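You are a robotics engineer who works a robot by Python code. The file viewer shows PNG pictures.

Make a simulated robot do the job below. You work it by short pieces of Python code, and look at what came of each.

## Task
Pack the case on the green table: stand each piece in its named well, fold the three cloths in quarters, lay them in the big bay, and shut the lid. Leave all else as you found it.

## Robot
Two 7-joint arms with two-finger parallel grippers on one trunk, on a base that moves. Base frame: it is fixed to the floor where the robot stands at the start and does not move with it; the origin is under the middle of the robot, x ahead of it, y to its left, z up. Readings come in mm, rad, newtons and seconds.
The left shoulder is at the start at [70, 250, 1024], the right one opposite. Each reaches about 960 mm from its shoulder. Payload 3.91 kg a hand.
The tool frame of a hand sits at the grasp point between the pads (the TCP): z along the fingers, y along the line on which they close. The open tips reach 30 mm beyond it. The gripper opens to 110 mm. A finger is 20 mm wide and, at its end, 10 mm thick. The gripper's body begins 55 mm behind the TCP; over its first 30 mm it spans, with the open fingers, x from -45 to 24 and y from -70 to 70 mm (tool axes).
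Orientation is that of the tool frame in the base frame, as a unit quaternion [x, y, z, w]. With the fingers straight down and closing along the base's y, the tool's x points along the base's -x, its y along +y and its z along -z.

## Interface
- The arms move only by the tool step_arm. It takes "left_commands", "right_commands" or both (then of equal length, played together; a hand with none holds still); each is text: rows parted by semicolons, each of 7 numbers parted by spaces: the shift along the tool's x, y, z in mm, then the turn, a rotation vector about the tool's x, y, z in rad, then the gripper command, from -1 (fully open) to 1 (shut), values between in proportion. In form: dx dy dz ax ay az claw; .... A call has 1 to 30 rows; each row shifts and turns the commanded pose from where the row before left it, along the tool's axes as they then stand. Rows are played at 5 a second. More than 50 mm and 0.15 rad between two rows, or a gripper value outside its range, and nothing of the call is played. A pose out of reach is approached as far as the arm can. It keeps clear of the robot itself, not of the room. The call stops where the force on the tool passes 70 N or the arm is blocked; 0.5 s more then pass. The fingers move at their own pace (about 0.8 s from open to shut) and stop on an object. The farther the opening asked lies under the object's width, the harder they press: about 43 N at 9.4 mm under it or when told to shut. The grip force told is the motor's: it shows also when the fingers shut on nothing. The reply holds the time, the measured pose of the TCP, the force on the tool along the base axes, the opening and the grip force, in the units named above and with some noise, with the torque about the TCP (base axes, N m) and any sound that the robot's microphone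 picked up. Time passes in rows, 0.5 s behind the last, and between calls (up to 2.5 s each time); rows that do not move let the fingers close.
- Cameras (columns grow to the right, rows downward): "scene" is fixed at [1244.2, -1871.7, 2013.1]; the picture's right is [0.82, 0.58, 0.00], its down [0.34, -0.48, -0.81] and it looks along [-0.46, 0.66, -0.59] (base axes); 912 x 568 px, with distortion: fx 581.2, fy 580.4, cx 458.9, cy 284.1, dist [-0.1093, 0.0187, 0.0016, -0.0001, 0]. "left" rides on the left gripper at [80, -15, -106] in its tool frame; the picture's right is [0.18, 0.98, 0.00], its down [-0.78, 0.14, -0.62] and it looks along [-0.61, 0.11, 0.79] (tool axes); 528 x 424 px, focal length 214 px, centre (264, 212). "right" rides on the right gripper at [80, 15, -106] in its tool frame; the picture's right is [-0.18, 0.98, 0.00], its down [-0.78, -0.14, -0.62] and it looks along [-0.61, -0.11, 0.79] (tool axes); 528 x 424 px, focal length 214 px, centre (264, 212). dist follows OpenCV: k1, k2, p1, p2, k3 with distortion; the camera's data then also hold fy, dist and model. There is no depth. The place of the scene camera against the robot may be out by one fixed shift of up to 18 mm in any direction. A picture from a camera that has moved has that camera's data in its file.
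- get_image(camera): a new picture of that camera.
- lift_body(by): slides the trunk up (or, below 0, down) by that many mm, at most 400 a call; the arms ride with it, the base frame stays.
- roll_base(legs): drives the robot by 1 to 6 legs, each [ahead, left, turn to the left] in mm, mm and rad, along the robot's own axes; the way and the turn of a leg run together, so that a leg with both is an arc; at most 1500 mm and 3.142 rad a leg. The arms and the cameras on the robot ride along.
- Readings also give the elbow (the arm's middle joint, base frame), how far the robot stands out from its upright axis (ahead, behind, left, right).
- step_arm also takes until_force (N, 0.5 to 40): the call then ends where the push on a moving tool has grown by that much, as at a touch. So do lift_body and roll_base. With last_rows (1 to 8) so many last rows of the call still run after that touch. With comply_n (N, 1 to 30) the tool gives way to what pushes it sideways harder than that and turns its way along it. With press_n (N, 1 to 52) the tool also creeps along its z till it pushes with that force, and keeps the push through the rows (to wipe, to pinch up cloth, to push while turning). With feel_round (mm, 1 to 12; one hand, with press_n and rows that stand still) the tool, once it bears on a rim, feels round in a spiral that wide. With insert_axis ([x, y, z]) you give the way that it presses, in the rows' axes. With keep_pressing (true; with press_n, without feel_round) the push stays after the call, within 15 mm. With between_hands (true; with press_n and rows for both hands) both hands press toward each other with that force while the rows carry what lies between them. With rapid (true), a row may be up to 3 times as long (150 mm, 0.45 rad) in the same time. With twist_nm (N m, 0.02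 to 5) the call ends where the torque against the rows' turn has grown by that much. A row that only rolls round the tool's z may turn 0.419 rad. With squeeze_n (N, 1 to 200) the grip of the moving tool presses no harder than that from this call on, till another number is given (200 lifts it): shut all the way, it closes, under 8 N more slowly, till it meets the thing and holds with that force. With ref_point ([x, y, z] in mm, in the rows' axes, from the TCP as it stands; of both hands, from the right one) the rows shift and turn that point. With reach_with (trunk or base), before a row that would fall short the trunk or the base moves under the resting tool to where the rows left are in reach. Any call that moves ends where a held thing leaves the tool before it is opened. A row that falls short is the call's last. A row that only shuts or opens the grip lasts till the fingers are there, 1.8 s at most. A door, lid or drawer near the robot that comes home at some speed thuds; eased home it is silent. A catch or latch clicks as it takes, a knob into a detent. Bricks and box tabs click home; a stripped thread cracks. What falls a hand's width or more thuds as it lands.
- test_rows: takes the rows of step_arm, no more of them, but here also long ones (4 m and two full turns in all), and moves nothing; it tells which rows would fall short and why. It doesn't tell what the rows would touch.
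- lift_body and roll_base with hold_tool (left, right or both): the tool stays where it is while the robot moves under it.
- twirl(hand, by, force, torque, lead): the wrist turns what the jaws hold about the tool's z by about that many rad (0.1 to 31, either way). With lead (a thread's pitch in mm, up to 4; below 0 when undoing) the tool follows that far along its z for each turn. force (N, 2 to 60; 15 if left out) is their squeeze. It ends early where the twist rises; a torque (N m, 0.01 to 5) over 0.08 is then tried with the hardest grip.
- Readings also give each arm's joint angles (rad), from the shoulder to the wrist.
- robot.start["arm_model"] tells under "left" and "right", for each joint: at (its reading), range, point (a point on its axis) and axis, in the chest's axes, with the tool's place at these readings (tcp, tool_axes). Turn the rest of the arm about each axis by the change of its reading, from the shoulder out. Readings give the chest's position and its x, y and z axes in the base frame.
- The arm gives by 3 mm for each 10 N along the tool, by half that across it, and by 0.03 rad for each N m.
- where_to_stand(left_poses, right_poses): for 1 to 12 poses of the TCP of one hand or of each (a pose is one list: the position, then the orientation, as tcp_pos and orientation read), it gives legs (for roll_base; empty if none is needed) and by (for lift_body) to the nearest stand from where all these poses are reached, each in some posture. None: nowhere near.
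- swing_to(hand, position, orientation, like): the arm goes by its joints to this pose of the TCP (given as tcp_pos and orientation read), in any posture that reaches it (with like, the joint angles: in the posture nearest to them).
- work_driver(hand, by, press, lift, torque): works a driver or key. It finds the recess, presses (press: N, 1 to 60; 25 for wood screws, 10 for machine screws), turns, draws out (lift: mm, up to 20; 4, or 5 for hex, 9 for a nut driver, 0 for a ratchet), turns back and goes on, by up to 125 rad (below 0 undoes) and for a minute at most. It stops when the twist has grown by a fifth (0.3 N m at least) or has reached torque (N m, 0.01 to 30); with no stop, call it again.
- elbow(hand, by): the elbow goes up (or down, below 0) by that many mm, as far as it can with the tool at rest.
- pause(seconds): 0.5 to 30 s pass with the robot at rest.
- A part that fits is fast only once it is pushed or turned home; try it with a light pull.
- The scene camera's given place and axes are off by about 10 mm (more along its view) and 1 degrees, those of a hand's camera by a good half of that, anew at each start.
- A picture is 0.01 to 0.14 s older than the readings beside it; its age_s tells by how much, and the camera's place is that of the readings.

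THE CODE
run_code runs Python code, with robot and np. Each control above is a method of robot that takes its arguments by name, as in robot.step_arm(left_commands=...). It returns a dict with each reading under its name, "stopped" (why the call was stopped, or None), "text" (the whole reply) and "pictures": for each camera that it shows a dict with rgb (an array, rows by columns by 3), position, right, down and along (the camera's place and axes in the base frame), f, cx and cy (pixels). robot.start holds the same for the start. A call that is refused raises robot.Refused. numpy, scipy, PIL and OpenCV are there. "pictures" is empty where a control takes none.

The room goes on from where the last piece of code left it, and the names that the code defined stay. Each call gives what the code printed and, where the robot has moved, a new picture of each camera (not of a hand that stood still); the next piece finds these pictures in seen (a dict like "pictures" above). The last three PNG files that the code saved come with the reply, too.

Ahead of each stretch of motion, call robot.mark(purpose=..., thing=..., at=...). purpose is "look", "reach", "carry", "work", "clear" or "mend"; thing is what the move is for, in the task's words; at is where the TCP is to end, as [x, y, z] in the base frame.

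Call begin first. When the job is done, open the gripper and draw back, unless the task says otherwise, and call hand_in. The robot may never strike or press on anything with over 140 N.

Request:
begin()

```text
The code runs in /workdir/runs/start0.
time_s: 0.0
left_tcp_pos: [504.2, 331.0, 1175.9]
left_orientation: [-0.002, 1.0, -0.003, 0.003]
left_contact_force: [0.0, 0.0, 0.0]
left_moment: [0.0, 0.0, 0.0]
left_opening: 110.0
left_finger_force: 0.1
left_joint angles: [-0.391, 2.349, 0.824, 1.637, 2.307, -1.744, 0.609]
left_elbow: [194.1, 525.0, 1288.0]
right_tcp_pos: [402.1, -131.6, 1276.0]
right_orientation: [-0.001, 1.0, 0.004, -0.001]
right_contact_force: [0.0, 0.0, 0.0]
right_moment: [0.0, 0.0, 0.0]
right_opening: 110.0
right_finger_force: 0.1
right_joint angles: [2.751, 0.52, -1.922, 1.606, -0.562, 1.838, -2.098]
right_elbow: [212.0, -432.0, 1351.1]
trunk travel left (down, up): [-459.0, 481.0]
robot x, y, heading: [0.7, -3.9, 0.001]
stands out: [560.0, 290.0, 610.0, 510.0]
chest position: [3.0, 0.6, 1023.5]
chest axes: [[1.0, -0.0001, -0.0028], [0.0001, 1.0, -0.0006], [0.0028, 0.0006, 1.0]]
at 0 s; pictures: scene, right, left
```

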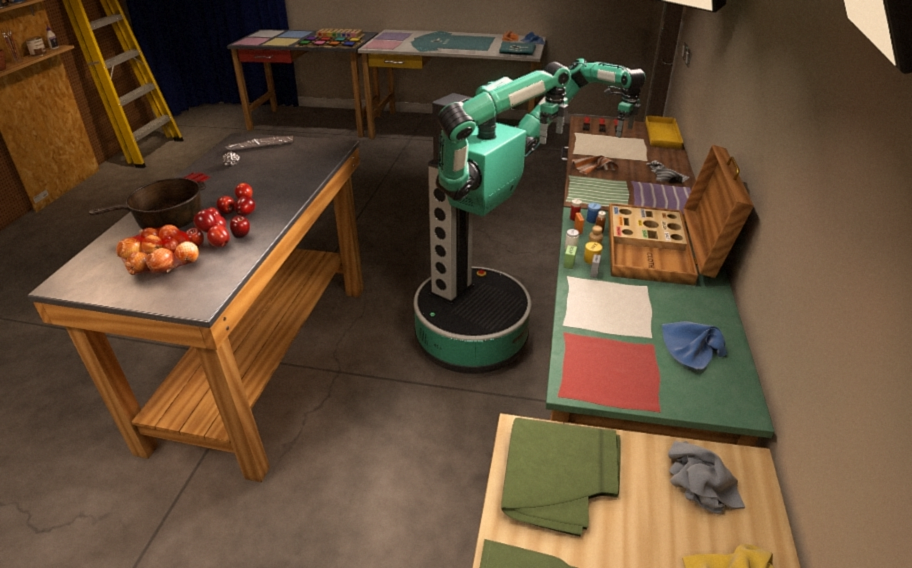

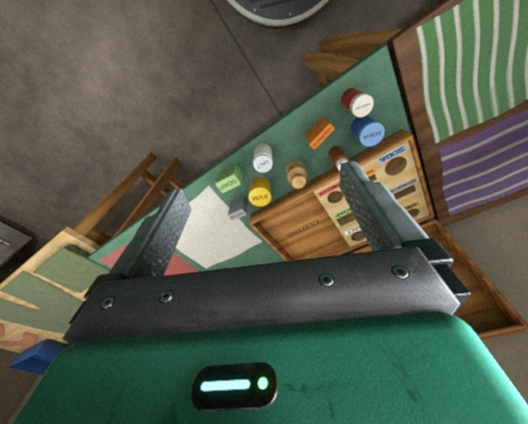

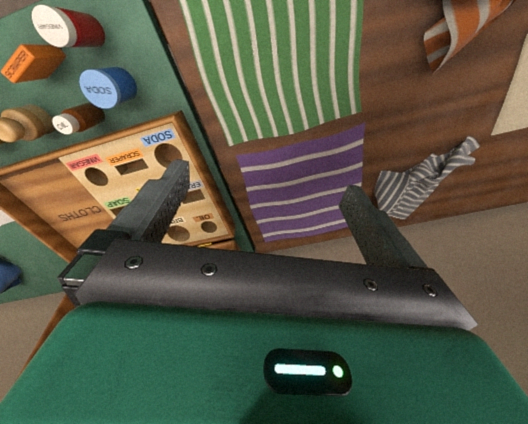

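```python
import time, cv2, json
from PIL import Image
S=robot.start
print(S.keys())
for k,p in S['pictures'].items():
    print(k,{a:(b if a!='rgb' else b.shape) for a,b in p.items()})
print(S['arm_model'])
def save(img,name,crop=None,sc=1):
    if crop is not None:
        x0,y0,x1,y1=crop; img=img[y0:y1,x0:x1]
    im=cv2.resize(img,None,fx=sc,fy=sc,interpolation=cv2.INTER_CUBIC)
    Image.fromarray(im).save(name)
save(S['pictures']['scene']['rgb'],'a.png',(530,130,790,440),4)
save(S['pictures']['right']['rgb'],'b.png',(150,40,470,300),4)
save(S['pictures']['left']['rgb'],'c.png',(0,0,300,300),4)
```

```text
dict_keys(['stopped', 'text', 'time_s', 'left_tcp_pos', 'left_orientation', 'left_contact_force', 'left_moment', 'left_opening', 'left_finger_force', 'left_joint angles', 'left_elbow', 'right_tcp_pos', 'right_orientation', 'right_contact_force', 'right_moment', 'right_opening', 'right_finger_force', 'right_joint angles', 'right_elbow', 'trunk travel left (down, up)', 'robot x, y, heading', 'stands out', 'chest position', 'chest axes', 'pictures', 'arm_model'])
scene {'position': array([ 1244.2, -1871.7,  2013.1]), 'right': array([0.8168, 0.5769, 0.    ]), 'down': array([ 0.3419, -0.4841, -0.8054]), 'along': array([-0.4647,  0.6579, -0.5927]), 'f': 581.2, 'cx': 458.9, 'cy': 284.1, 'fy': 580.4, 'dist': array([-1.093e-01,  1.870e-02,  1.600e-03, -1.000e-04,  0.000e+00]), 'model': 'radial', 'age_s': 0.065, 'rgb': (568, 912, 3)}
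right {'position': array([ 322.7, -118.5, 1382.4]), 'right': array([0.1784, 0.9839, 0.0089]), 'down': array([ 0.7771, -0.1464,  0.6121]), 'along': array([ 0.6035, -0.1023, -0.7908]), 'f': 214.4, 'cx': 264.0, 'cy': 212.0, 'age_s': 0.023, 'rgb': (424, 528, 3)}
left {'position': array([ 424. ,  316.9, 1281.4]), 'right': array([-0.1796,  0.9837, -0.0057]), 'down': array([0.7717, 0.1445, 0.6192]), 'along': array([ 0.61  ,  0.1068, -0.7852]), 'f': 214.4, 'cx': 264.0, 'cy': 212.0, 'age_s': 0.039, 'rgb': (424, 528, 3)}
{'left': {'at': [-0.39095, 2.34852, 0.82292, 1.63625, 2.30767, -1.74306, 0.60877], 'range': [[-1.15192, 2.96706], [-0.40143, 2.56563], [-2.56563, 2.56563], [0.03491, 2.51327], [-2.86234, 2.86234], [-2.00713, 2.00713], [-3.00197, 3.00197]], 'point': [[67.1, 173.8, 0.6], [67.1, 249.4, 0.7], [99.0, 334.8, 78.7], [189.9, 523.9, 265.2], [291.9, 471.1, 300.1], [495.2, 330.2, 346.1], [495.9, 330.0, 291.1]], 'axis': [[0.0, -1.0, -0.0006], [0.9256, 0.0002, -0.3785], [-0.2656, -0.7121, -0.65], [0.4953, 0.4776, -0.7257], [-0.808, 0.5601, -0.1828], [-0.5692, -0.8222, -0.0036], [-0.0116, 0.0036, 0.9999]], 'slides': [False, False, False, False, False, False, False], 'tcp': [497.4, 329.5, 156.1], 'tool_axes': [[-0.9999, -0.0033, -0.0116], [-0.0033, 1.0, -0.0037], [0.0116, -0.0036, -0.9999]]}, 'right': {'at': [2.75029, 0.51993, -1.92213, 1.60588, -0.56147, 1.83696, -2.09823], 'range': [[-1.15192, 2.96706], [-0.40143, 2.56563], [-2.56563, 2.56563], [0.03491, 2.51327], [-2.86234, 2.86234], [-2.00713, 2.00713], [-3.00197, 3.00197]], 'point': [[67.1, -175.0, 0.4], [67.1, -250.6, 0.4], [106.6, -310.3, 96.7], [208.5, -433.3, 327.6], [272.6, -344.2, 376.2], [394.3, -135.0, 445.1], [394.4, -134.4, 390.1]], 'axis': [[0.0, -1.0, -0.0006], [0.9255, 0.0002, -0.3788], [0.3287, -0.4973, 0.8029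], [-0.8042, 0.2983, 0.514], [0.4833, 0.8316, 0.2736], [-0.8649, 0.5019, 0.0023], [0.0035, 0.0106, -0.9999]], 'slides': [False, False, False, False, False, False, False], 'tcp': [394.9, -132.9, 255.1], 'tool_axes': [[-1.0, -0.0015, -0.0035], [-0.0015, 0.9999, 0.0106], [0.0035, 0.0106, -0.9999]]}}
at 0 s; pictures: a.png, b.png, c.png
```

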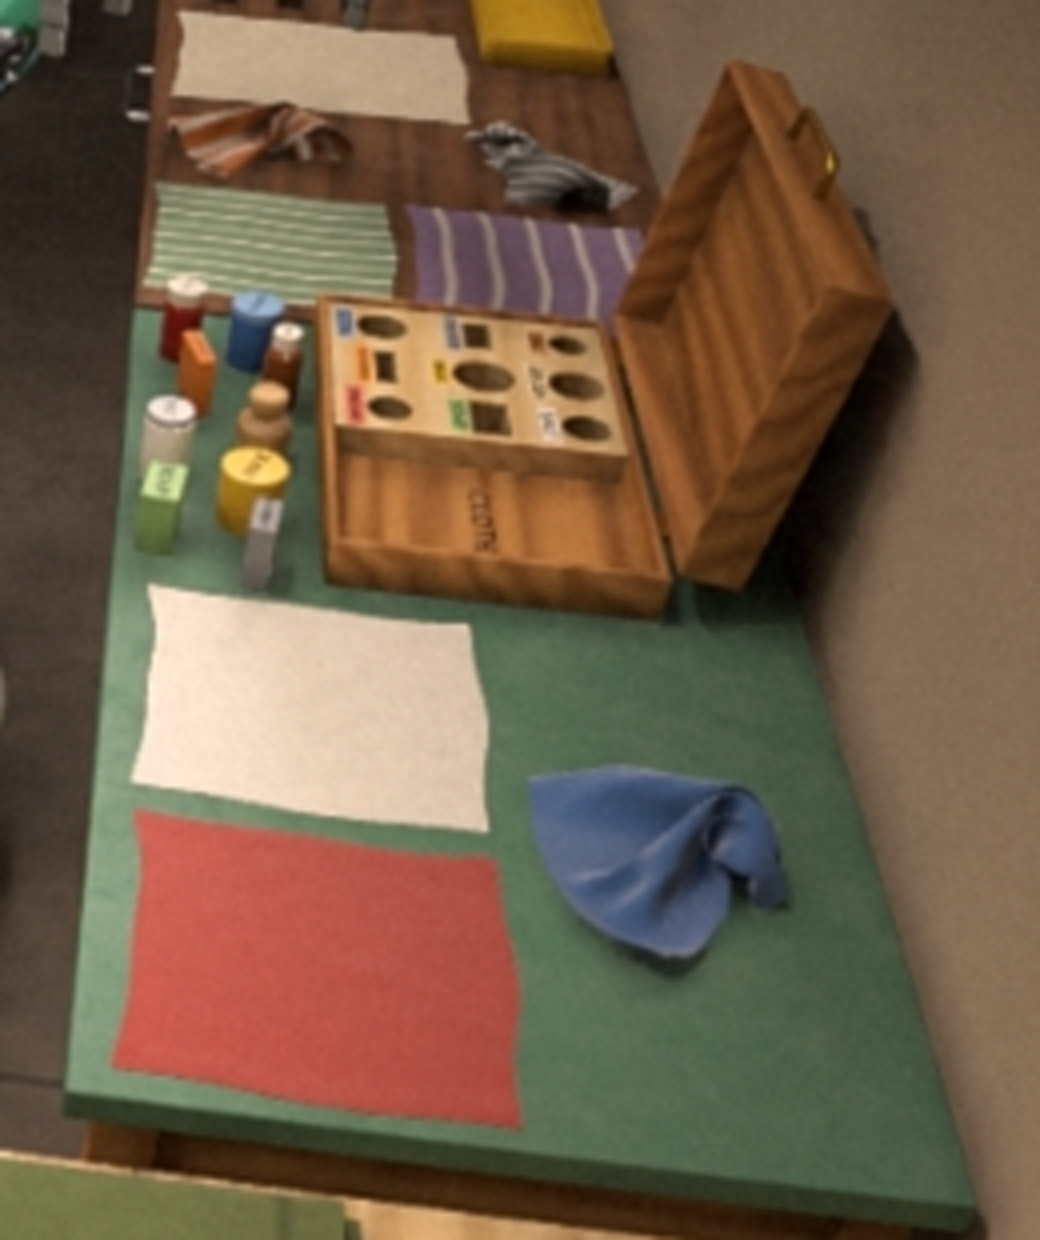

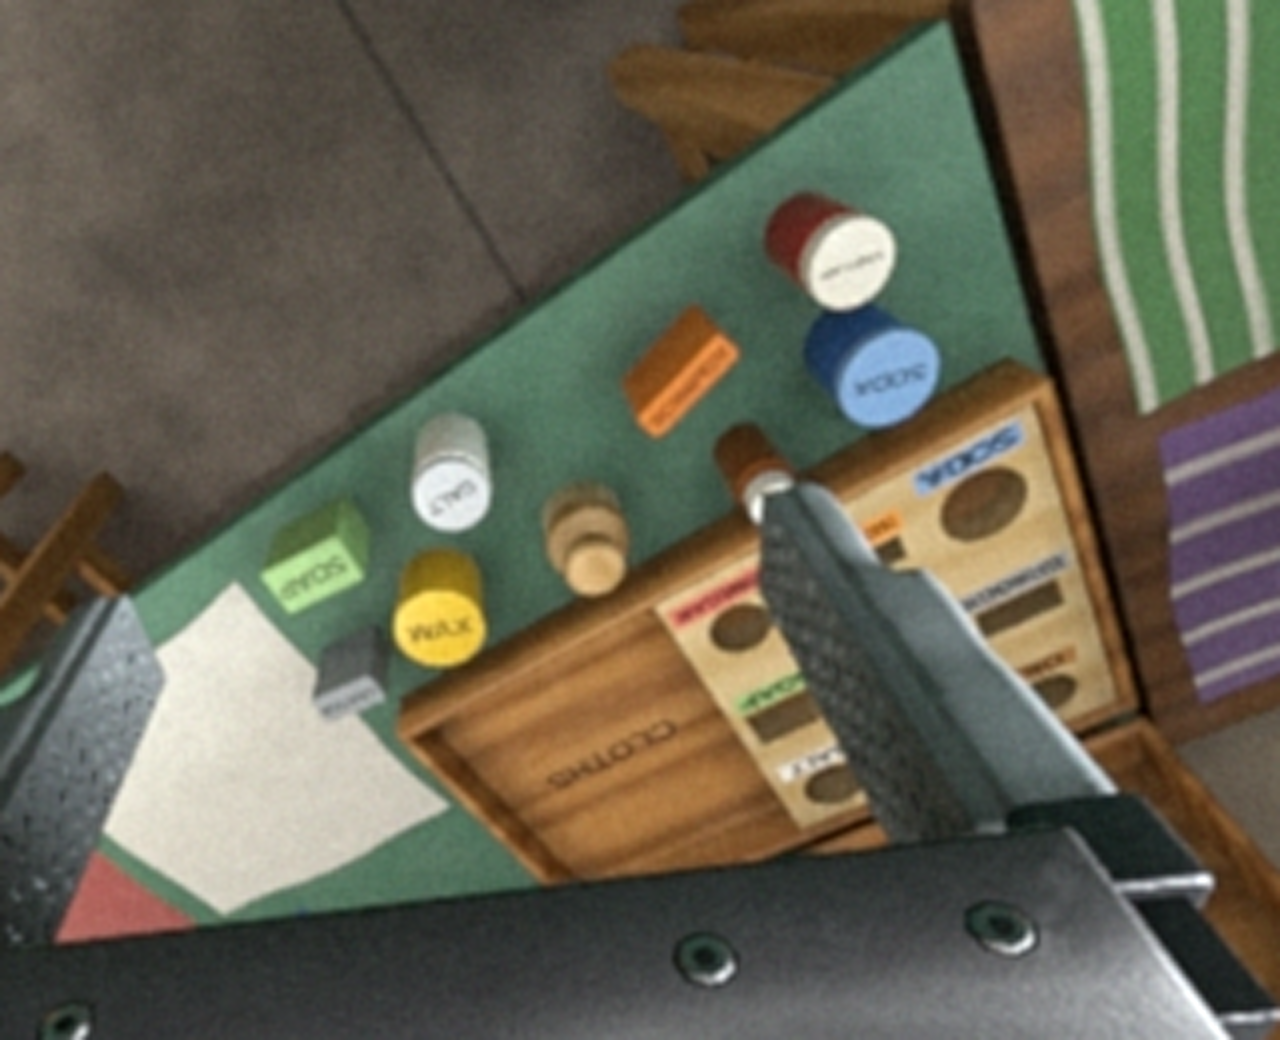

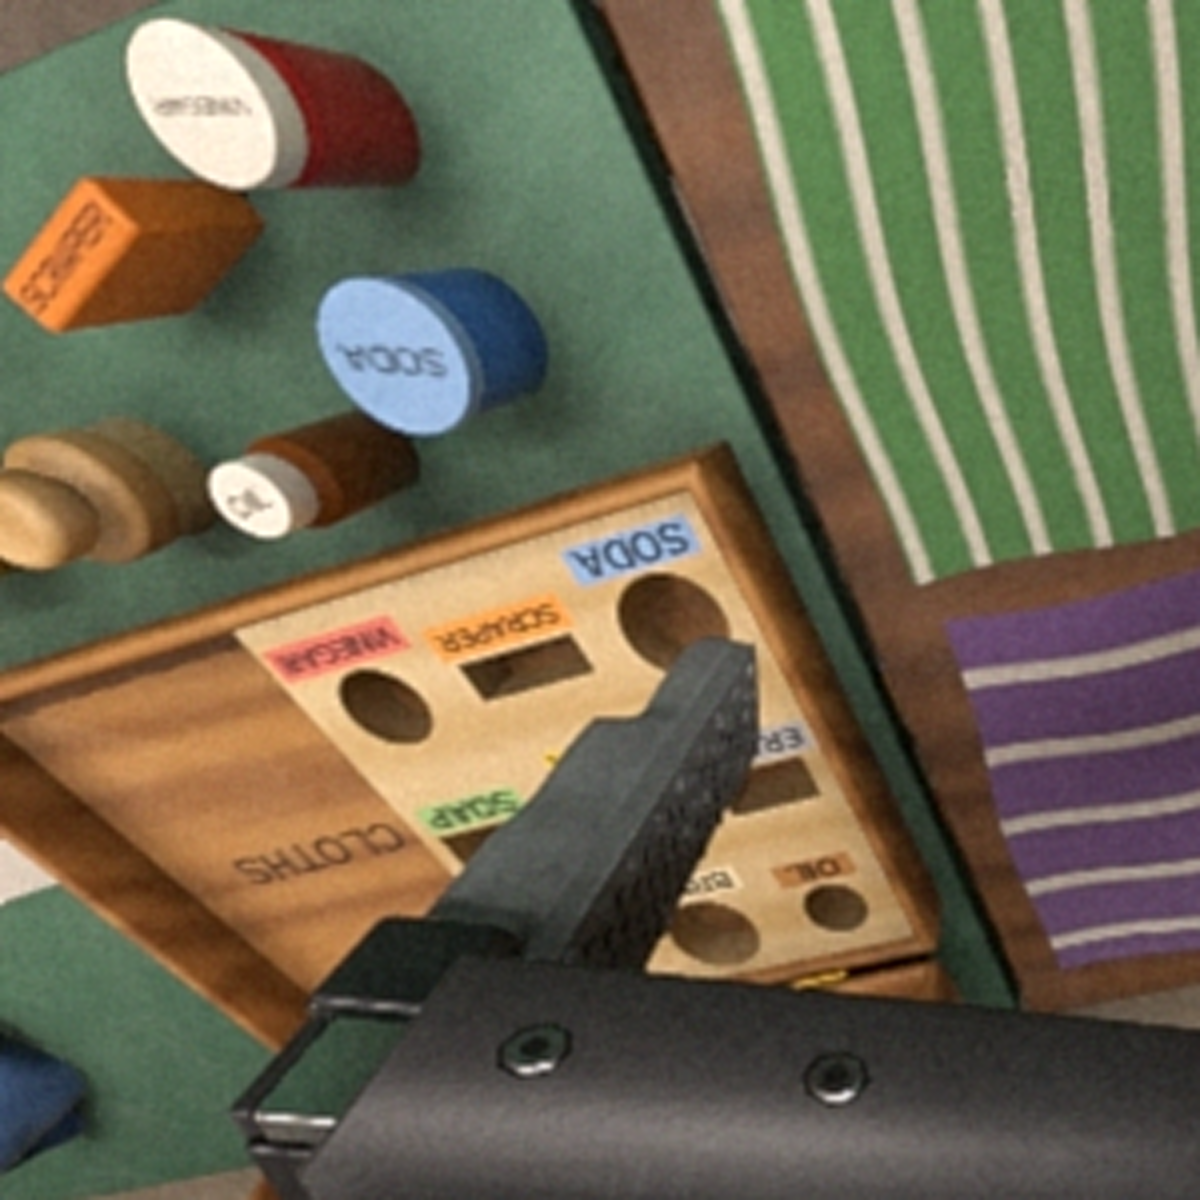

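```python
from scipy.spatial.transform import Rotation as Rot
np.set_printoptions(precision=1,suppress=True,linewidth=160)
def camR(p): 
    M=np.array([p['right'],p['down'],p['along']],float)
    U,_,Vt=np.linalg.svd(M); return U@Vt
def Kof(p): return np.array([[p['f'],0,p['cx']],[0,p.get('fy',p['f']),p['cy']],[0,0,1.]])
def ray(p,uv):
    uv=np.array(uv,float).reshape(-1,1,2)
    n=cv2.undistortPoints(uv,Kof(p),np.array(p.get('dist',np.zeros(5)),float)).reshape(-1,2)
    d=np.c_[n,np.ones(len(n))]@camR(p)
    d/=np.linalg.norm(d,axis=1,keepdims=True)
    return d if len(d)>1 else d[0]
def onz(p,uv,z):
    d=np.atleast_2d(ray(p,uv)); o=np.array(p['position'],float)
    r=o+d*((z-o[2])/d[:,2])[:,None]
    return r if len(r)>1 else r[0]
def proj(p,X):
    X=np.array(X,float); sh=X.shape[:-1]
    c=(X.reshape(-1,3)-np.array(p['position'],float))@camR(p).T
    zz=np.where(c[:,2]>1,c[:,2],np.nan)
    x=c[:,0]/zz;y=c[:,1]/zz
    if 'dist' in p:
        k1,k2,p1,p2,k3=p['dist']; r2=x*x+y*y; f=1+k1*r2+k2*r2**2+k3*r2**3
        x,y=x*f+2*p1*x*y+p2*(r2+2*x*x), y*f+p1*(r2+2*y*y)+2*p2*x*y
    return np.stack([p['f']*x+p['cx'],p.get('fy',p['f'])*y+p['cy']],-1).reshape(sh+(2,))
def tri(*obs):
    A=np.zeros((3,3));b=np.zeros(3);L=[]
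    for p,uv in obs:
        d=ray(p,uv);o=np.array(p['position'],float);M=np.eye(3)-np.outer(d,d);A+=M;b+=M@o;L.append((M,o))
    X=np.linalg.solve(A,b)
    return X,[round(float(np.linalg.norm(M@(X-o))),1) for M,o in L]
def snap(cam,n=6):
    ps=[robot.get_image(camera=cam)['pictures'][cam] for i in range(n)]
    p=dict(ps[-1]); p['rgb']=np.mean([q['rgb'].astype(float) for q in ps],0).round().astype(np.uint8)
    for k in ('position','right','down','along'): p[k]=np.mean([q[k] for q in ps],0)
    return p
P0={c:snap(c) for c in ('scene','left','right')}
def zoom(p,name,crop,sc=4,grid=10,pts=None):
    x0,y0,x1,y1=crop
    img=p['rgb'][y0:y1,x0:x1]
    im=cv2.resize(img,None,fx=sc,fy=sc,interpolation=cv2.INTER_CUBIC).copy()
    if grid:
        for x in range((x0//grid+1)*grid,x1,grid):
            X=int((x-x0+.5)*sc); cv2.line(im,(X,0),(X,8),(255,255,0),1)
            if x%(2*grid)==0: cv2.putText(im,str(x),(X-12,20),0,.4,(255,255,0),1)
        for y in range((y0//grid+1)*grid,y1,grid):
            Y=int((y-y0+.5)*sc); cv2.line(im,(0,Y),(8,Y),(255,255,0),1)
            if y%(2*grid)==0: cv2.putText(im,str(y),(10,Y+4),0,.4,(255,255,0),1)
    if pts is not None:
        for u,v in np.array(pts).reshape(-1,2):
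            if np.isfinite(u): cv2.circle(im,(int((u-x0+.5)*sc),int((v-y0+.5)*sc)),2,(255,0,255),-1)
    Image.fromarray(im).save(name)
sc,L,R=P0['scene'],P0['left'],P0['right']
print('vinegar top',tri((L,(50,25.5)),(R,(362,105)),(sc,(576.3,201.5))))
print('soda top',tri((L,(98,88.5)),(R,(371.5,133)),(sc,(594,206))))
print('vinegar top LR',tri((L,(50,25.5)),(R,(362,105))))
print('soda top LR',tri((L,(98,88.5)),(R,(371.5,133))))
print('vin well',tri((L,(96,176.5)),(R,(334.5,196.5)),(sc,(627,231.5))),tri((L,(96,176.5)),(R,(334.5,196.5))))
print('green cloth corner',tri((L,(229.5,145.5)),(R,(435.5,143))))
print('purple cloth corner',tri((L,(236,155.5)),(R,(440,148.5))))
print('white corner',tri((R,(208.5,185)),(sc,(566.8,276))))
print('white corner',tri((R,(261.5,241)),(sc,(647,285.7))))
zoom(sc,'a.png',(550,135,770,300),6)
zoom(L,'b.png',(0,0,300,300),4)
zoom(R,'c.png',(170,40,470,300),4)
print(robot.get_image(camera='scene')['text'])
```

```text
vinegar top (array([451.4,  53.1, 928.4]), [5.2, 6.1, 2.5])
soda top (array([516.2,  83.8, 915.5]), [6.2, 6.6, 2.5])
vinegar top LR (array([450.1,  54.1, 933.2]), [5.1, 5.1])
soda top LR (array([514.5,  84.7, 920.7]), [5.9, 5.9])
vin well (array([688.5,  17.3, 890.9]), [9.0, 6.7, 3.2]) (array([687.9,  18.7, 893.9]), [7.7, 7.7])
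green cloth corner (array([593.8, 275.5, 855.5]), [4.1, 4.1])
purple cloth corner (array([611.5, 290.7, 856.6]), [4.9, 4.9])
white corner (array([ 606.9, -325.6,  847.9]), [2.0, 2.0])
white corner (array([ 858.6, -218.4,  848. ]), [2.2, 2.2])
taken
at 0 s; pictures: a.png, b.png, c.png
```

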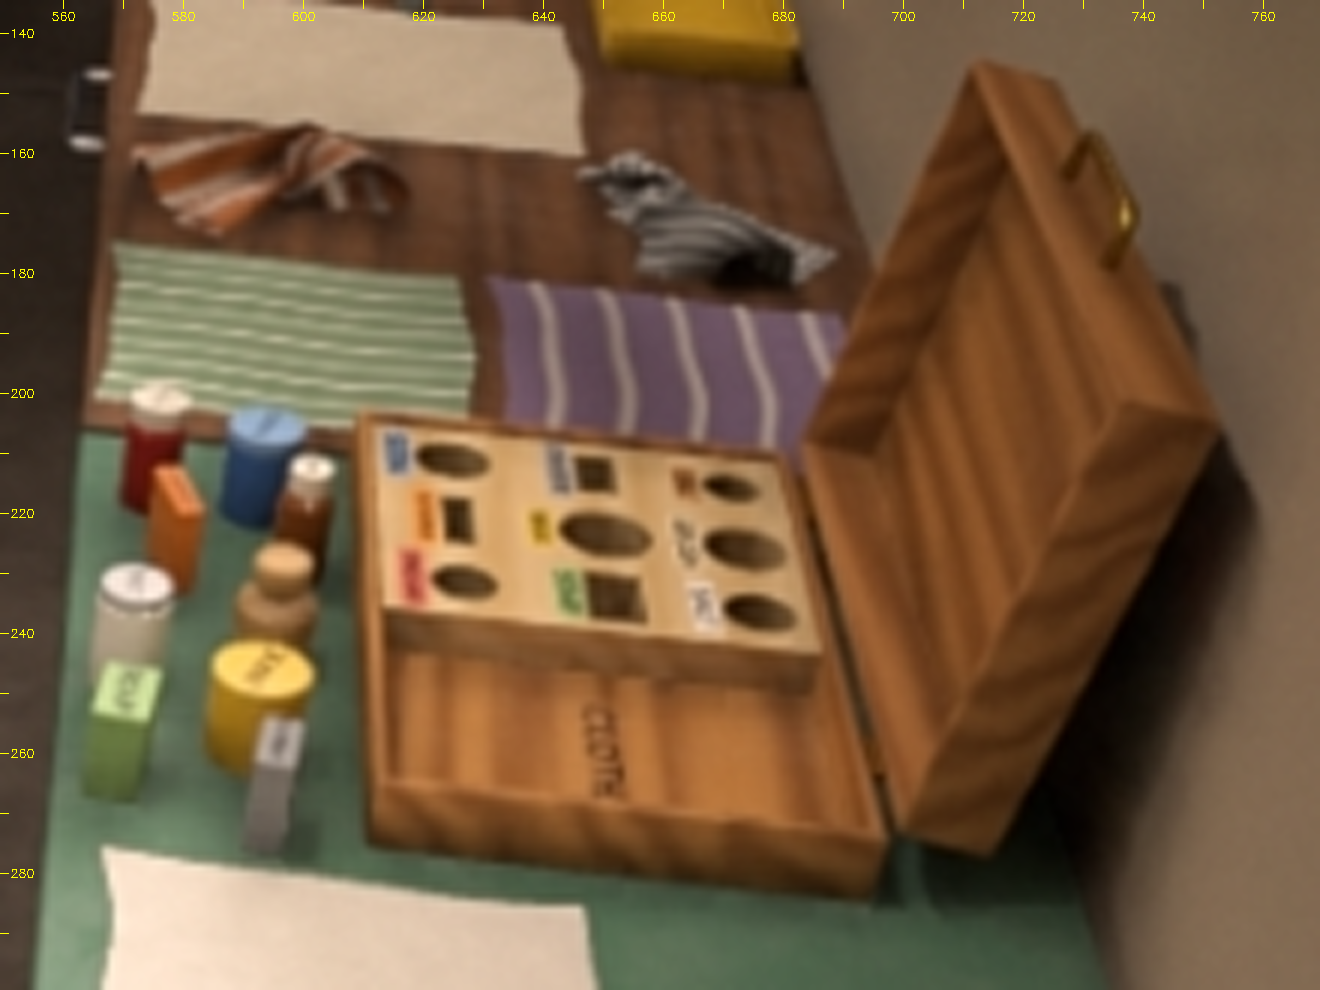

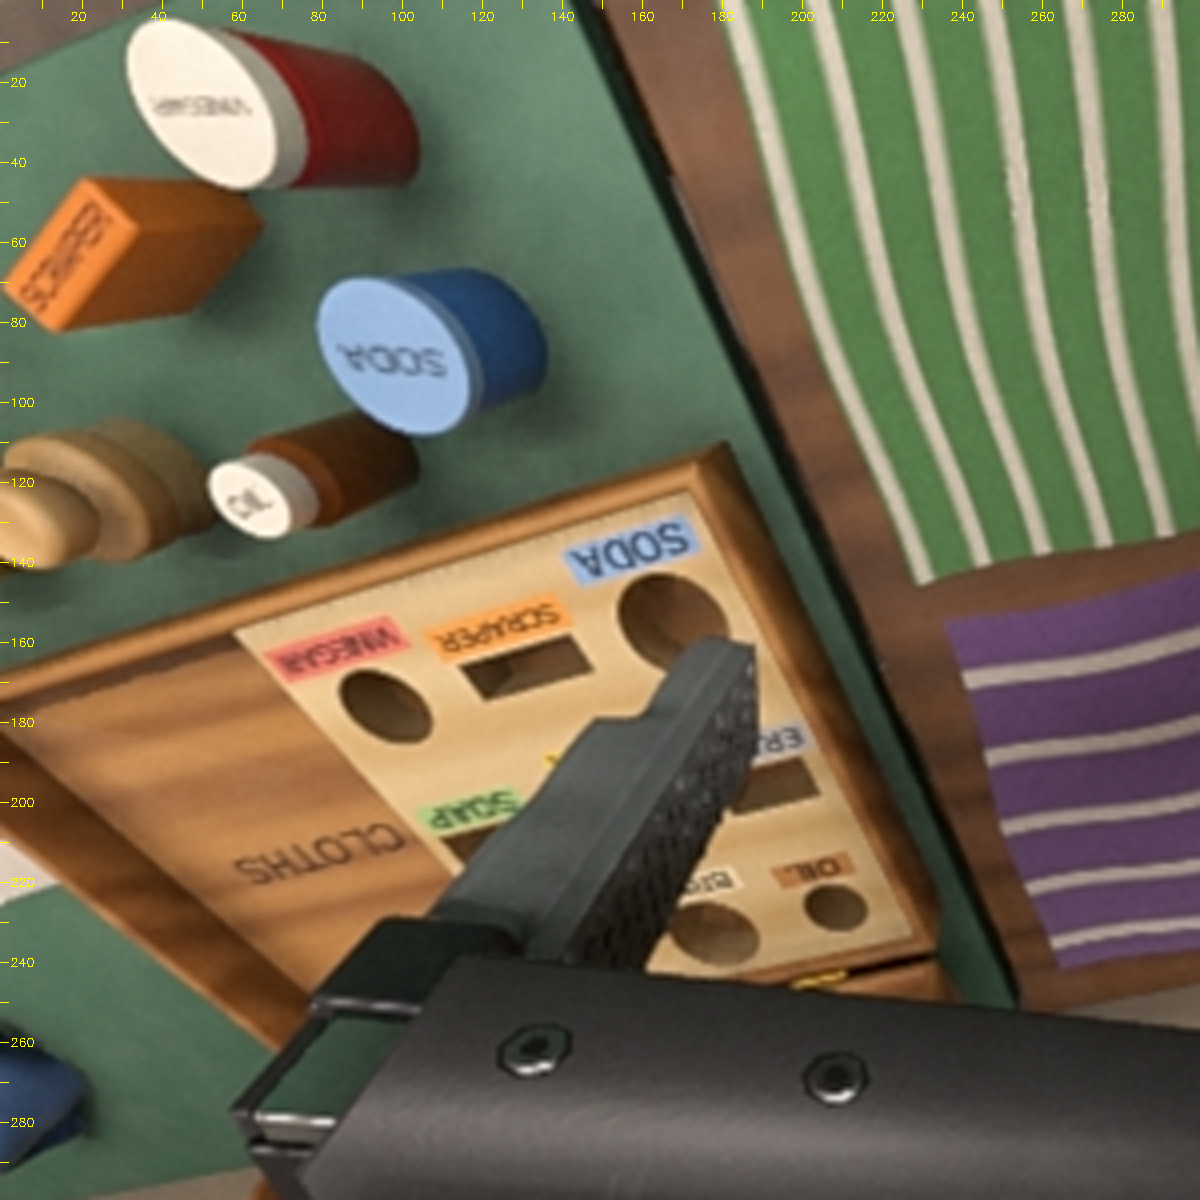

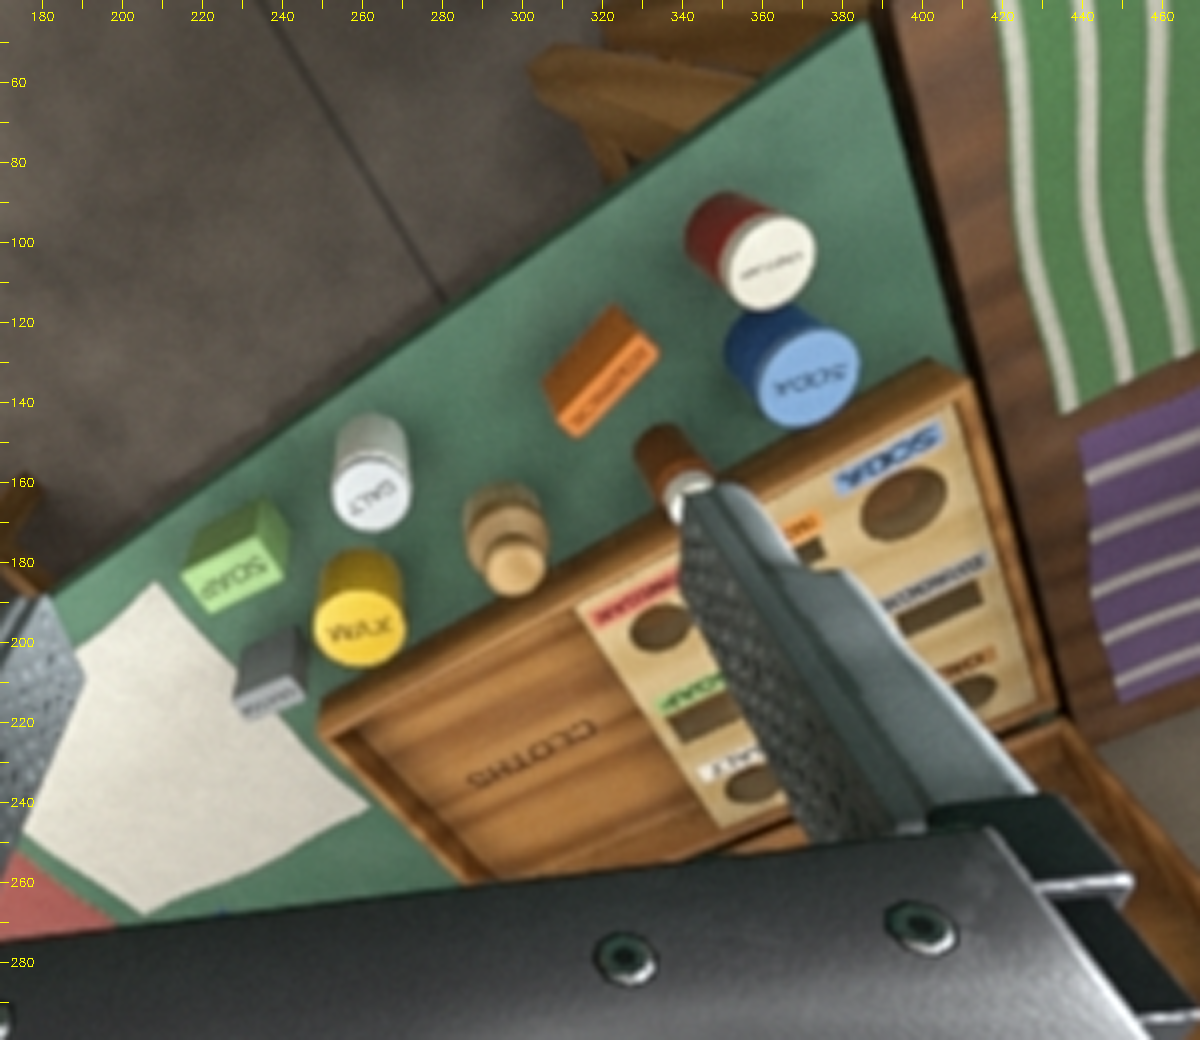

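```python
def ortho(p,z,xr,yr,res=1.0,O=(0,0),th=0,name=None,grid=50,pts=None):
    # image up = +a , image left = +b ; (a,b) frame at O turned by th
    a=np.arange(xr[1],xr[0],-res);b=np.arange(yr[1],yr[0],-res)
    A,B=np.meshgrid(a,b,indexing='ij');c,s=np.cos(th),np.sin(th)
    X=np.stack([O[0]+c*A-s*B,O[1]+s*A+c*B,np.full_like(A,z,dtype=float)],-1)
    uv=np.nan_to_num(proj(p,X),nan=-99).astype(np.float32)
    im=cv2.remap(p['rgb'],uv[...,0],uv[...,1],cv2.INTER_CUBIC)
    raw=im.copy()
    if grid:
        for x in range(int(np.ceil(xr[0]/grid))*grid,int(xr[1]),grid):
            Y=int((xr[1]-x)/res);cv2.line(im,(0,Y),(10,Y),(255,255,0),1);cv2.putText(im,str(x),(12,Y+4),0,.4,(255,255,0),1)
            for y in range(int(np.ceil(yr[0]/grid))*grid,int(yr[1]),grid):
                cv2.circle(im,(int((yr[1]-y)/res),Y),1,(0,255,255),-1)
        for y in range(int(np.ceil(yr[0]/grid))*grid,int(yr[1]),grid):
            Xx=int((yr[1]-y)/res);cv2.line(im,(Xx,0),(Xx,10),(255,255,0),1);cv2.putText(im,str(y),(Xx-14,22),0,.4,(255,255,0),1)
    if pts is not None:
        for q in pts: cv2.circle(im,(int(round((yr[1]-q[1])/res)),int(round((xr[1]-q[0])/res))),2,(255,0,255),-1)
    if name: Image.fromarray(im).save(name)
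    return raw
ortho(sc,850,(-100,1600),(-1200,700),1.5,name='a.png',grid=100)
c1=onz(sc,(546.2,403.5),850);c2=onz(sc,(563.3,207),850);c3=onz(sc,(773,432),850)
print(c1,c2,c3,np.degrees(np.arctan2(*(c2-c1)[[1,0]])),np.degrees(np.arctan2(*(c3-c1)[[1,0]])))
print(onz(R,(386,44),850),onz(R,(182,188),850))
```

```text
[ 830.  -883.9  850. ] [374.2 111.3 850. ] [1366.9 -638.5  850. ] 114.61024020569984 24.56450014593978
[363.1 122.3 850. ] [ 599.4 -403.8  850. ]
at 0 s; pictures: a.png
```

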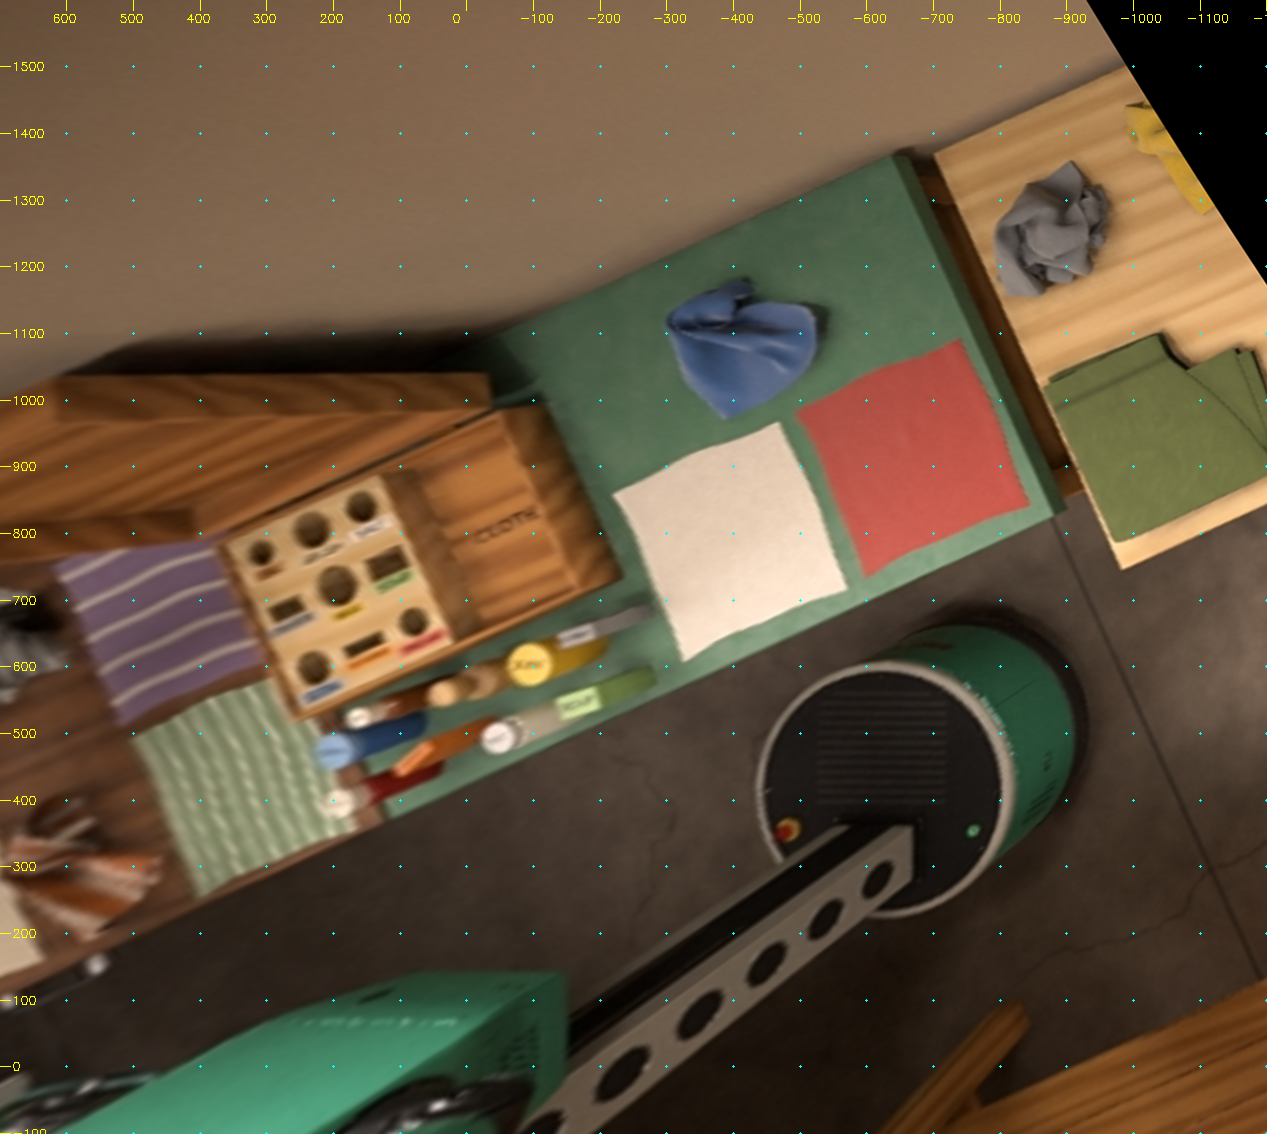

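```python
TH=np.radians(24.5)
RT=Rot.from_euler('z',TH).as_matrix()
def T2B(X): return np.array(X,float)@RT.T
def B2T(X): return np.array(X,float)@RT
ortho(sc,850,(300,1050),(-1250,50),1.0,th=TH,name='a.png')
ortho(R,892,(350,900),(-600,0),0.6,th=TH,name='b.png')
ortho(L,892,(350,900),(-600,0),0.6,th=TH,name='c.png')
for n,uv,z in [('case fr bottom',(610.5,275),850),('case br bottom',(694.5,284.3),850),('fl top',(609,203),897),('fr top',(611,265.5),897),('br top',(697,274),897),('bl top',(682,210.5),897)]:
    print(n,B2T(onz(sc,uv,z)))
# lid corners on plane b=const
def onb(p,uv,b):
    d=B2T(ray(p,uv));o=B2T(p['position']);return o+d*(b-o[1])/d[1]
for n,uv in [('lid r rim hinge',(698.5,273.5)),('lid r top hinge',(715,277)),('lid r rim front',(737.5,201.5)),('lid r top front',(752.5,205))]:
    print(n,onb(sc,uv,-503))
for n,uv in [('lid l rim hinge',(683.5,208.5)),('lid l rim front',(712,145)),('lid l top front',(725,147.5))]:
    print(n,onb(sc,uv,-85))
for n,uv in [('h1',(734,178)),('h2',(738.5,170)),('h3',(732,157)),('h4',(727,163))]:
    print(n,onb(sc,uv,-340),onb(sc,uv,-250))
```

```text
case fr bottom [ 569.6 -515.1  850. ]
case br bottom [ 857.6 -515.5  850. ]
fl top [567.4 -69.9 897. ]
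fr top [ 563.9 -526.3  897. ]
br top [ 854.4 -521.2  897. ]
bl top [858.7 -72.  897. ]
lid r rim hinge [ 864.2 -503.   887.7]
lid r top hinge [ 921.9 -503.   880.9]
lid r rim front [ 920.1 -503.  1172.7]
lid r top front [ 968.8 -503.  1166.1]
lid l rim hinge [859.5 -85.  913.3]
lid l rim front [ 907.   -85.  1188.3]
lid l top front [ 956.   -85.  1183.5]
h1 [ 939.8 -340.  1178.4] [ 967.8 -250.  1138.4]
h2 [ 947.  -340.  1208.8] [ 975.3 -250.  1170.2]
h3 [ 914.6 -340.  1252.2] [ 941.3 -250.  1215.7]
h4 [ 903.8 -340.  1229.4] [ 930.1 -250.  1191.9]
at 0 s; pictures: a.png, b.png, c.png
```

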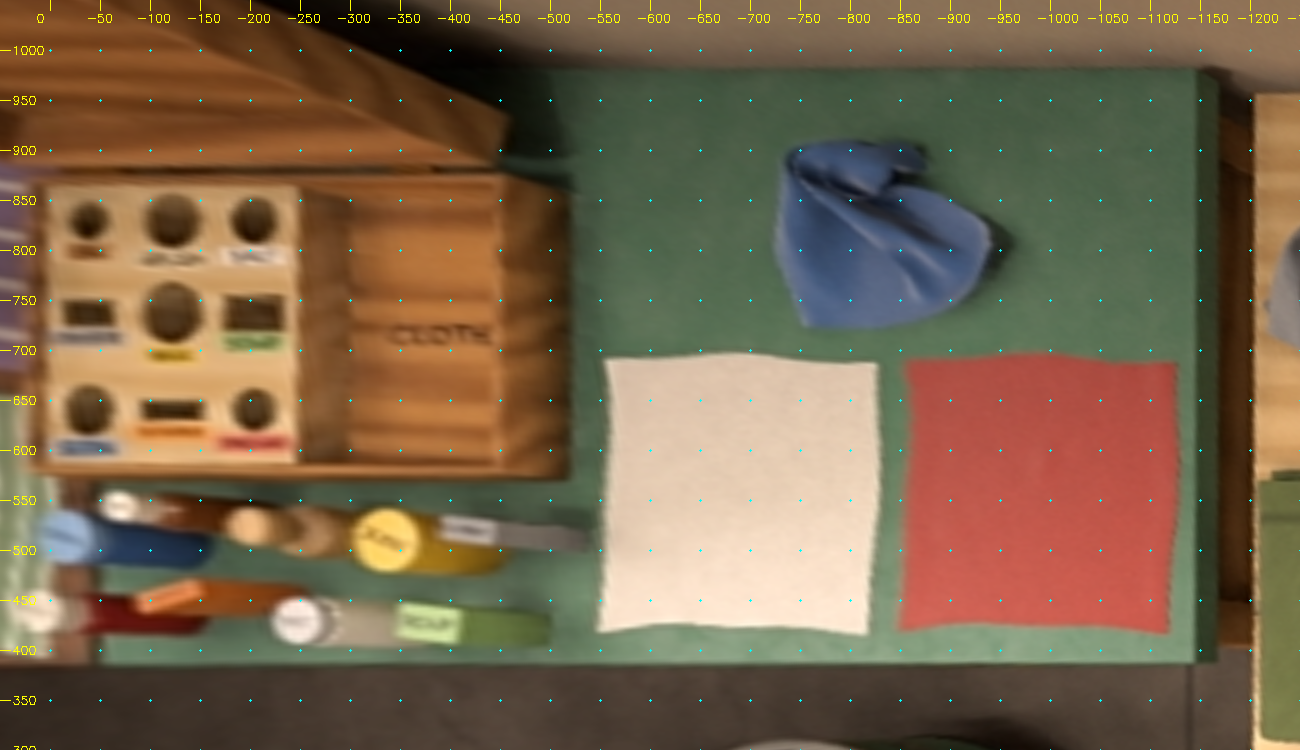

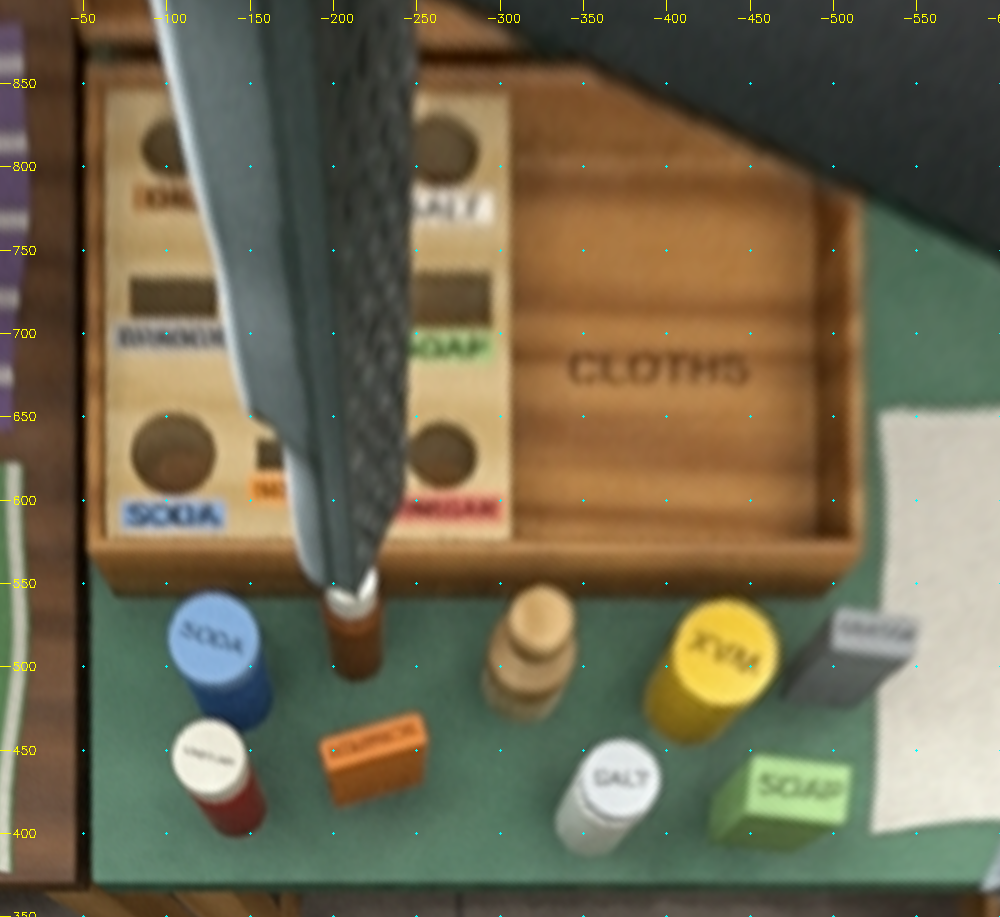

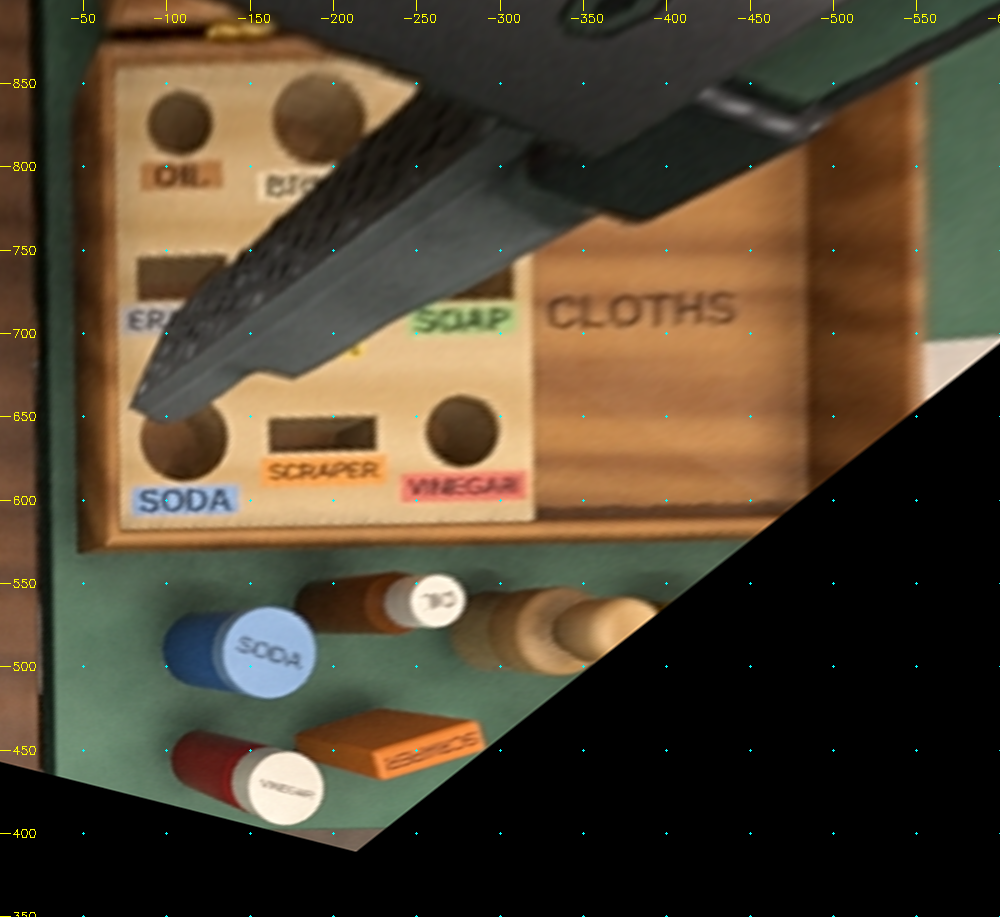

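```python
from scipy.optimize import least_squares
from scipy.spatial.transform import Slerp
AM=S['arm_model']
def fk(hand,q):
    m=AM[hand];Rm=np.eye(3);t=np.zeros(3);pts=[]
    for i in range(7):
        ax=np.array(m['axis'][i]);ax=ax/np.linalg.norm(ax);p=np.array(m['point'][i])
        pts.append(Rm@p+t)
        Ri=Rot.from_rotvec(ax*(q[i]-m['at'][i])).as_matrix()
        t=Rm@(p-Ri@p)+t;Rm=Rm@Ri
    return Rm@np.array(m['tcp'])+t,Rm@np.array(m['tool_axes']).T,np.array(pts)
def ik(hand,pos,Rt,q0):
    rg=np.array(AM[hand]['range']);q0=np.clip(q0,rg[:,0]+1e-3,rg[:,1]-1e-3)
    def f(q):
        p,Rm,_=fk(hand,q)
        return np.r_[p-pos,300*Rot.from_matrix(Rm@Rt.T).as_rotvec(),1.0*(q-q0)]
    r=least_squares(f,q0,bounds=(rg[:,0],rg[:,1]))
    return r.x,np.linalg.norm(r.fun[:6])
D0=np.diag([-1.,1,-1])
def Rdown(yaw=0,pitch=0,roll=0):
    # table-frame orientation; pitch>0 leans the fingers away from the robot
    return Rot.from_euler('z',yaw,degrees=True).as_matrix()@Rot.from_euler('y',-pitch,degrees=True).as_matrix()@Rot.from_euler('x',roll,degrees=True).as_matrix()@D0
np.set_printoptions(precision=2)
for hz in (1024,1170):
  for hand,base in (('left',(70,-480)),):
    q=np.array(AM[hand]['at'])
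    for P in [(530,-215,1000),(530,-215,930),(818,-105,1020),(818,-105,930),(432,-360,930),(515,-505,930),(428,-465,930),(432,-135,930),(432,-135,1030)]:
        q,e=ik(hand,np.array(P)-[base[0],base[1],hz],Rdown(),q)
        print(hz,P,q,round(e,1),fk(hand,q)[2][3].round()+[base[0],base[1],hz])
np.set_printoptions(precision=1)
```

```text
1024 (530, -215, 1000) [-0.53  2.3   0.75  2.08  2.16 -1.36  0.89] 0.0 [ 288.   58. 1258.]
1024 (530, -215, 930) [-0.63  2.3   0.69  2.14  2.04 -1.22  0.95] 0.0 [ 311.   59. 1240.]
1024 (818, -105, 1020) [-1.15  2.57  1.19  0.88  1.93 -1.68  0.26] 2.9 [ 456.  -28. 1159.]
1024 (818, -105, 930) [-1.15  2.57  0.92  0.98  2.09 -1.45  0.26] 1.2 [ 456.  -26. 1155.]
1024 (432, -360, 930) [-0.74  2.57  1.03  2.35  2.08 -1.12  1.46] 0.0 [ 376.  -27. 1273.]
1024 (515, -505, 930) [-1.15  2.57  1.41  2.12  1.9  -1.29  1.5 ] 94.1 [ 454.  -29. 1163.]
1024 (428, -465, 930) [-1.15  2.57  1.47  2.3   1.92 -1.34  1.68] 57.6 [ 454.  -30. 1165.]
1024 (432, -135, 930) [-1.14  1.74  1.44  2.38  1.84 -1.72  0.99] 0.0 [ 217.  160. 1059.]
1024 (432, -135, 1030) [-0.97  1.82  1.55  2.26  2.06 -1.9   1.02] 0.0 [ 236.  152. 1092.]
1170 (530, -215, 1000) [-0.8   2.29  0.68  2.18  1.86 -1.1   1.03] 0.0 [ 343.   61. 1352.]
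1170 (530, -215, 930) [-0.94  2.33  0.63  2.17  1.7  -0.98  1.11] 0.0 [ 375.   52. 1325.]
1170 (818, -105, 1020) [-1.15  2.57  0.78  1.06  2.16 -1.29  0.26] 9.0 [ 456.  -25. 1298.]
1170 (818, -105, 930) [-1.15  2.57  0.59  1.2   2.24 -1.03  0.27] 35.4 [ 456.  -22. 1295.]
1170 (432, -360, 930) [-1.15  2.57  0.97  2.39  1.56 -1.06  1.7 ] 8.5 [ 456.  -27. 1301.]
1170 (515, -505, 930) [-1.15  2.57  1.07  2.2   1.71 -0.97  1.51] 125.8 [ 456.  -28. 1303.]
1170 (428, -465, 930) [-1.15  2.57  1.07  2.37  1.63 -1.    1.7 ] 91.1 [ 456.  -28. 1303.]
1170 (432, -135, 930) [-1.11  1.75  0.89  2.41  1.46 -1.36  1.01] 0.0 [ 222.  160. 1199.]
1170 (432, -135, 1030) [-0.91  1.74  1.04  2.41  1.73 -1.58  0.98] 0.0 [ 209.  161. 1214.]
at 0 s; pictures: none, as the robot has not moved
```

```python
np.set_printoptions(precision=2)
for hz in (1024,1170):
  for hand,base in (('right',(60,-100)),):
    q=np.array(AM[hand]['at'])
    for P in [(530,-215,1000),(530,-215,930),(818,-105,1020),(818,-105,930),(432,-360,930),(515,-505,930),(428,-465,930),(432,-135,930),(432,-135,1030)]:
        q,e=ik(hand,np.array(P)-[base[0],base[1],hz],Rdown(),q)
        print(hz,P,q,round(e,1),fk(hand,q)[2][3].round()+[base[0],base[1],hz])
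np.set_printoptions(precision=1)
def quatB(RtT): return Rot.from_matrix(RT@RtT).as_quat()
poses=[list(T2B(P))+list(quatB(Rdown())) for P in [(818,-105,1020),(818,-105,930),(818,-270,930),(515,-505,930),(432,-135,930)]]
print(robot.where_to_stand(right_poses=poses)['text'])
zoom(sc,'a.png',(400,40,680,400),3)
```

```text
1024 (530, -215, 1000) [ 2.41  0.53 -2.12  1.98 -0.92  1.29 -1.99] 0.0 [ 371. -537. 1282.]
1024 (530, -215, 930) [ 2.32  0.51 -2.18  2.05 -1.04  1.15 -1.92] 0.0 [ 396. -530. 1261.]
1024 (818, -105, 1020) [ 1.95 -0.12 -2.07  0.5  -0.92  1.67 -2.59] 0.0 [ 497. -284. 1163.]
1024 (818, -105, 930) [ 1.88 -0.06 -2.1   0.68 -0.95  1.5  -2.51] 0.0 [ 510. -310. 1136.]
1024 (432, -360, 930) [ 2.34  1.08 -2.1   2.39 -1.21  1.45 -1.95] 0.0 [ 280. -696. 1158.]
1024 (515, -505, 930) [ 2.33  1.3  -2.17  2.07 -1.34  1.61 -2.43] 0.0 [ 223. -732. 1100.]
1024 (428, -465, 930) [ 2.4   1.42 -2.13  2.35 -1.3   1.68 -2.23] 0.0 [ 188. -743. 1075.]
1024 (432, -135, 930) [ 2.18  0.39 -1.87  2.2  -1.12  1.23 -1.5 ] 0.0 [ 438. -487. 1237.]
1024 (432, -135, 1030) [ 2.29  0.44 -1.73  2.09 -0.92  1.41 -1.6 ] 0.0 [ 407. -502. 1268.]
1170 (530, -215, 1000) [ 2.17  0.49 -2.22  2.08 -1.22  1.06 -1.83] 0.0 [ 430. -526. 1366.]
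1170 (530, -215, 930) [ 2.06  0.45 -2.3   2.07 -1.36  0.95 -1.75] 0.0 [ 457. -510. 1332.]
1170 (818, -105, 1020) [ 1.79 -0.03 -2.04  0.73 -1.07  1.44 -2.47] 0.0 [ 519. -320. 1249.]
1170 (818, -105, 930) [ 1.67 -0.04 -2.08  0.72 -1.11  1.33 -2.47] 0.0 [ 525. -317. 1201.]
1170 (432, -360, 930) [ 1.93  1.08 -2.17  2.42 -1.66  1.27 -1.83] 0.0 [ 321. -695. 1233.]
1170 (515, -505, 930) [ 1.98  1.32 -2.18  2.09 -1.59  1.34 -2.4 ] 0.0 [ 237. -734. 1205.]
1170 (428, -465, 930) [ 1.99  1.44 -2.19  2.38 -1.68  1.39 -2.21] 0.0 [ 195. -745. 1188.]
1170 (432, -135, 930) [ 1.75  0.38 -1.89  2.23 -1.6   1.27 -1.32] 0.0 [ 501. -482. 1231.]
1170 (432, -135, 1030) [ 1.89  0.42 -1.73  2.23 -1.35  1.38 -1.38] 0.0 [ 482. -496. 1286.]
legs: [[150.0, -150.0, 0.0], [0.0, 0.0, 1.047]]
by: 0.0
at 0 s; pictures: scene, a.png
```

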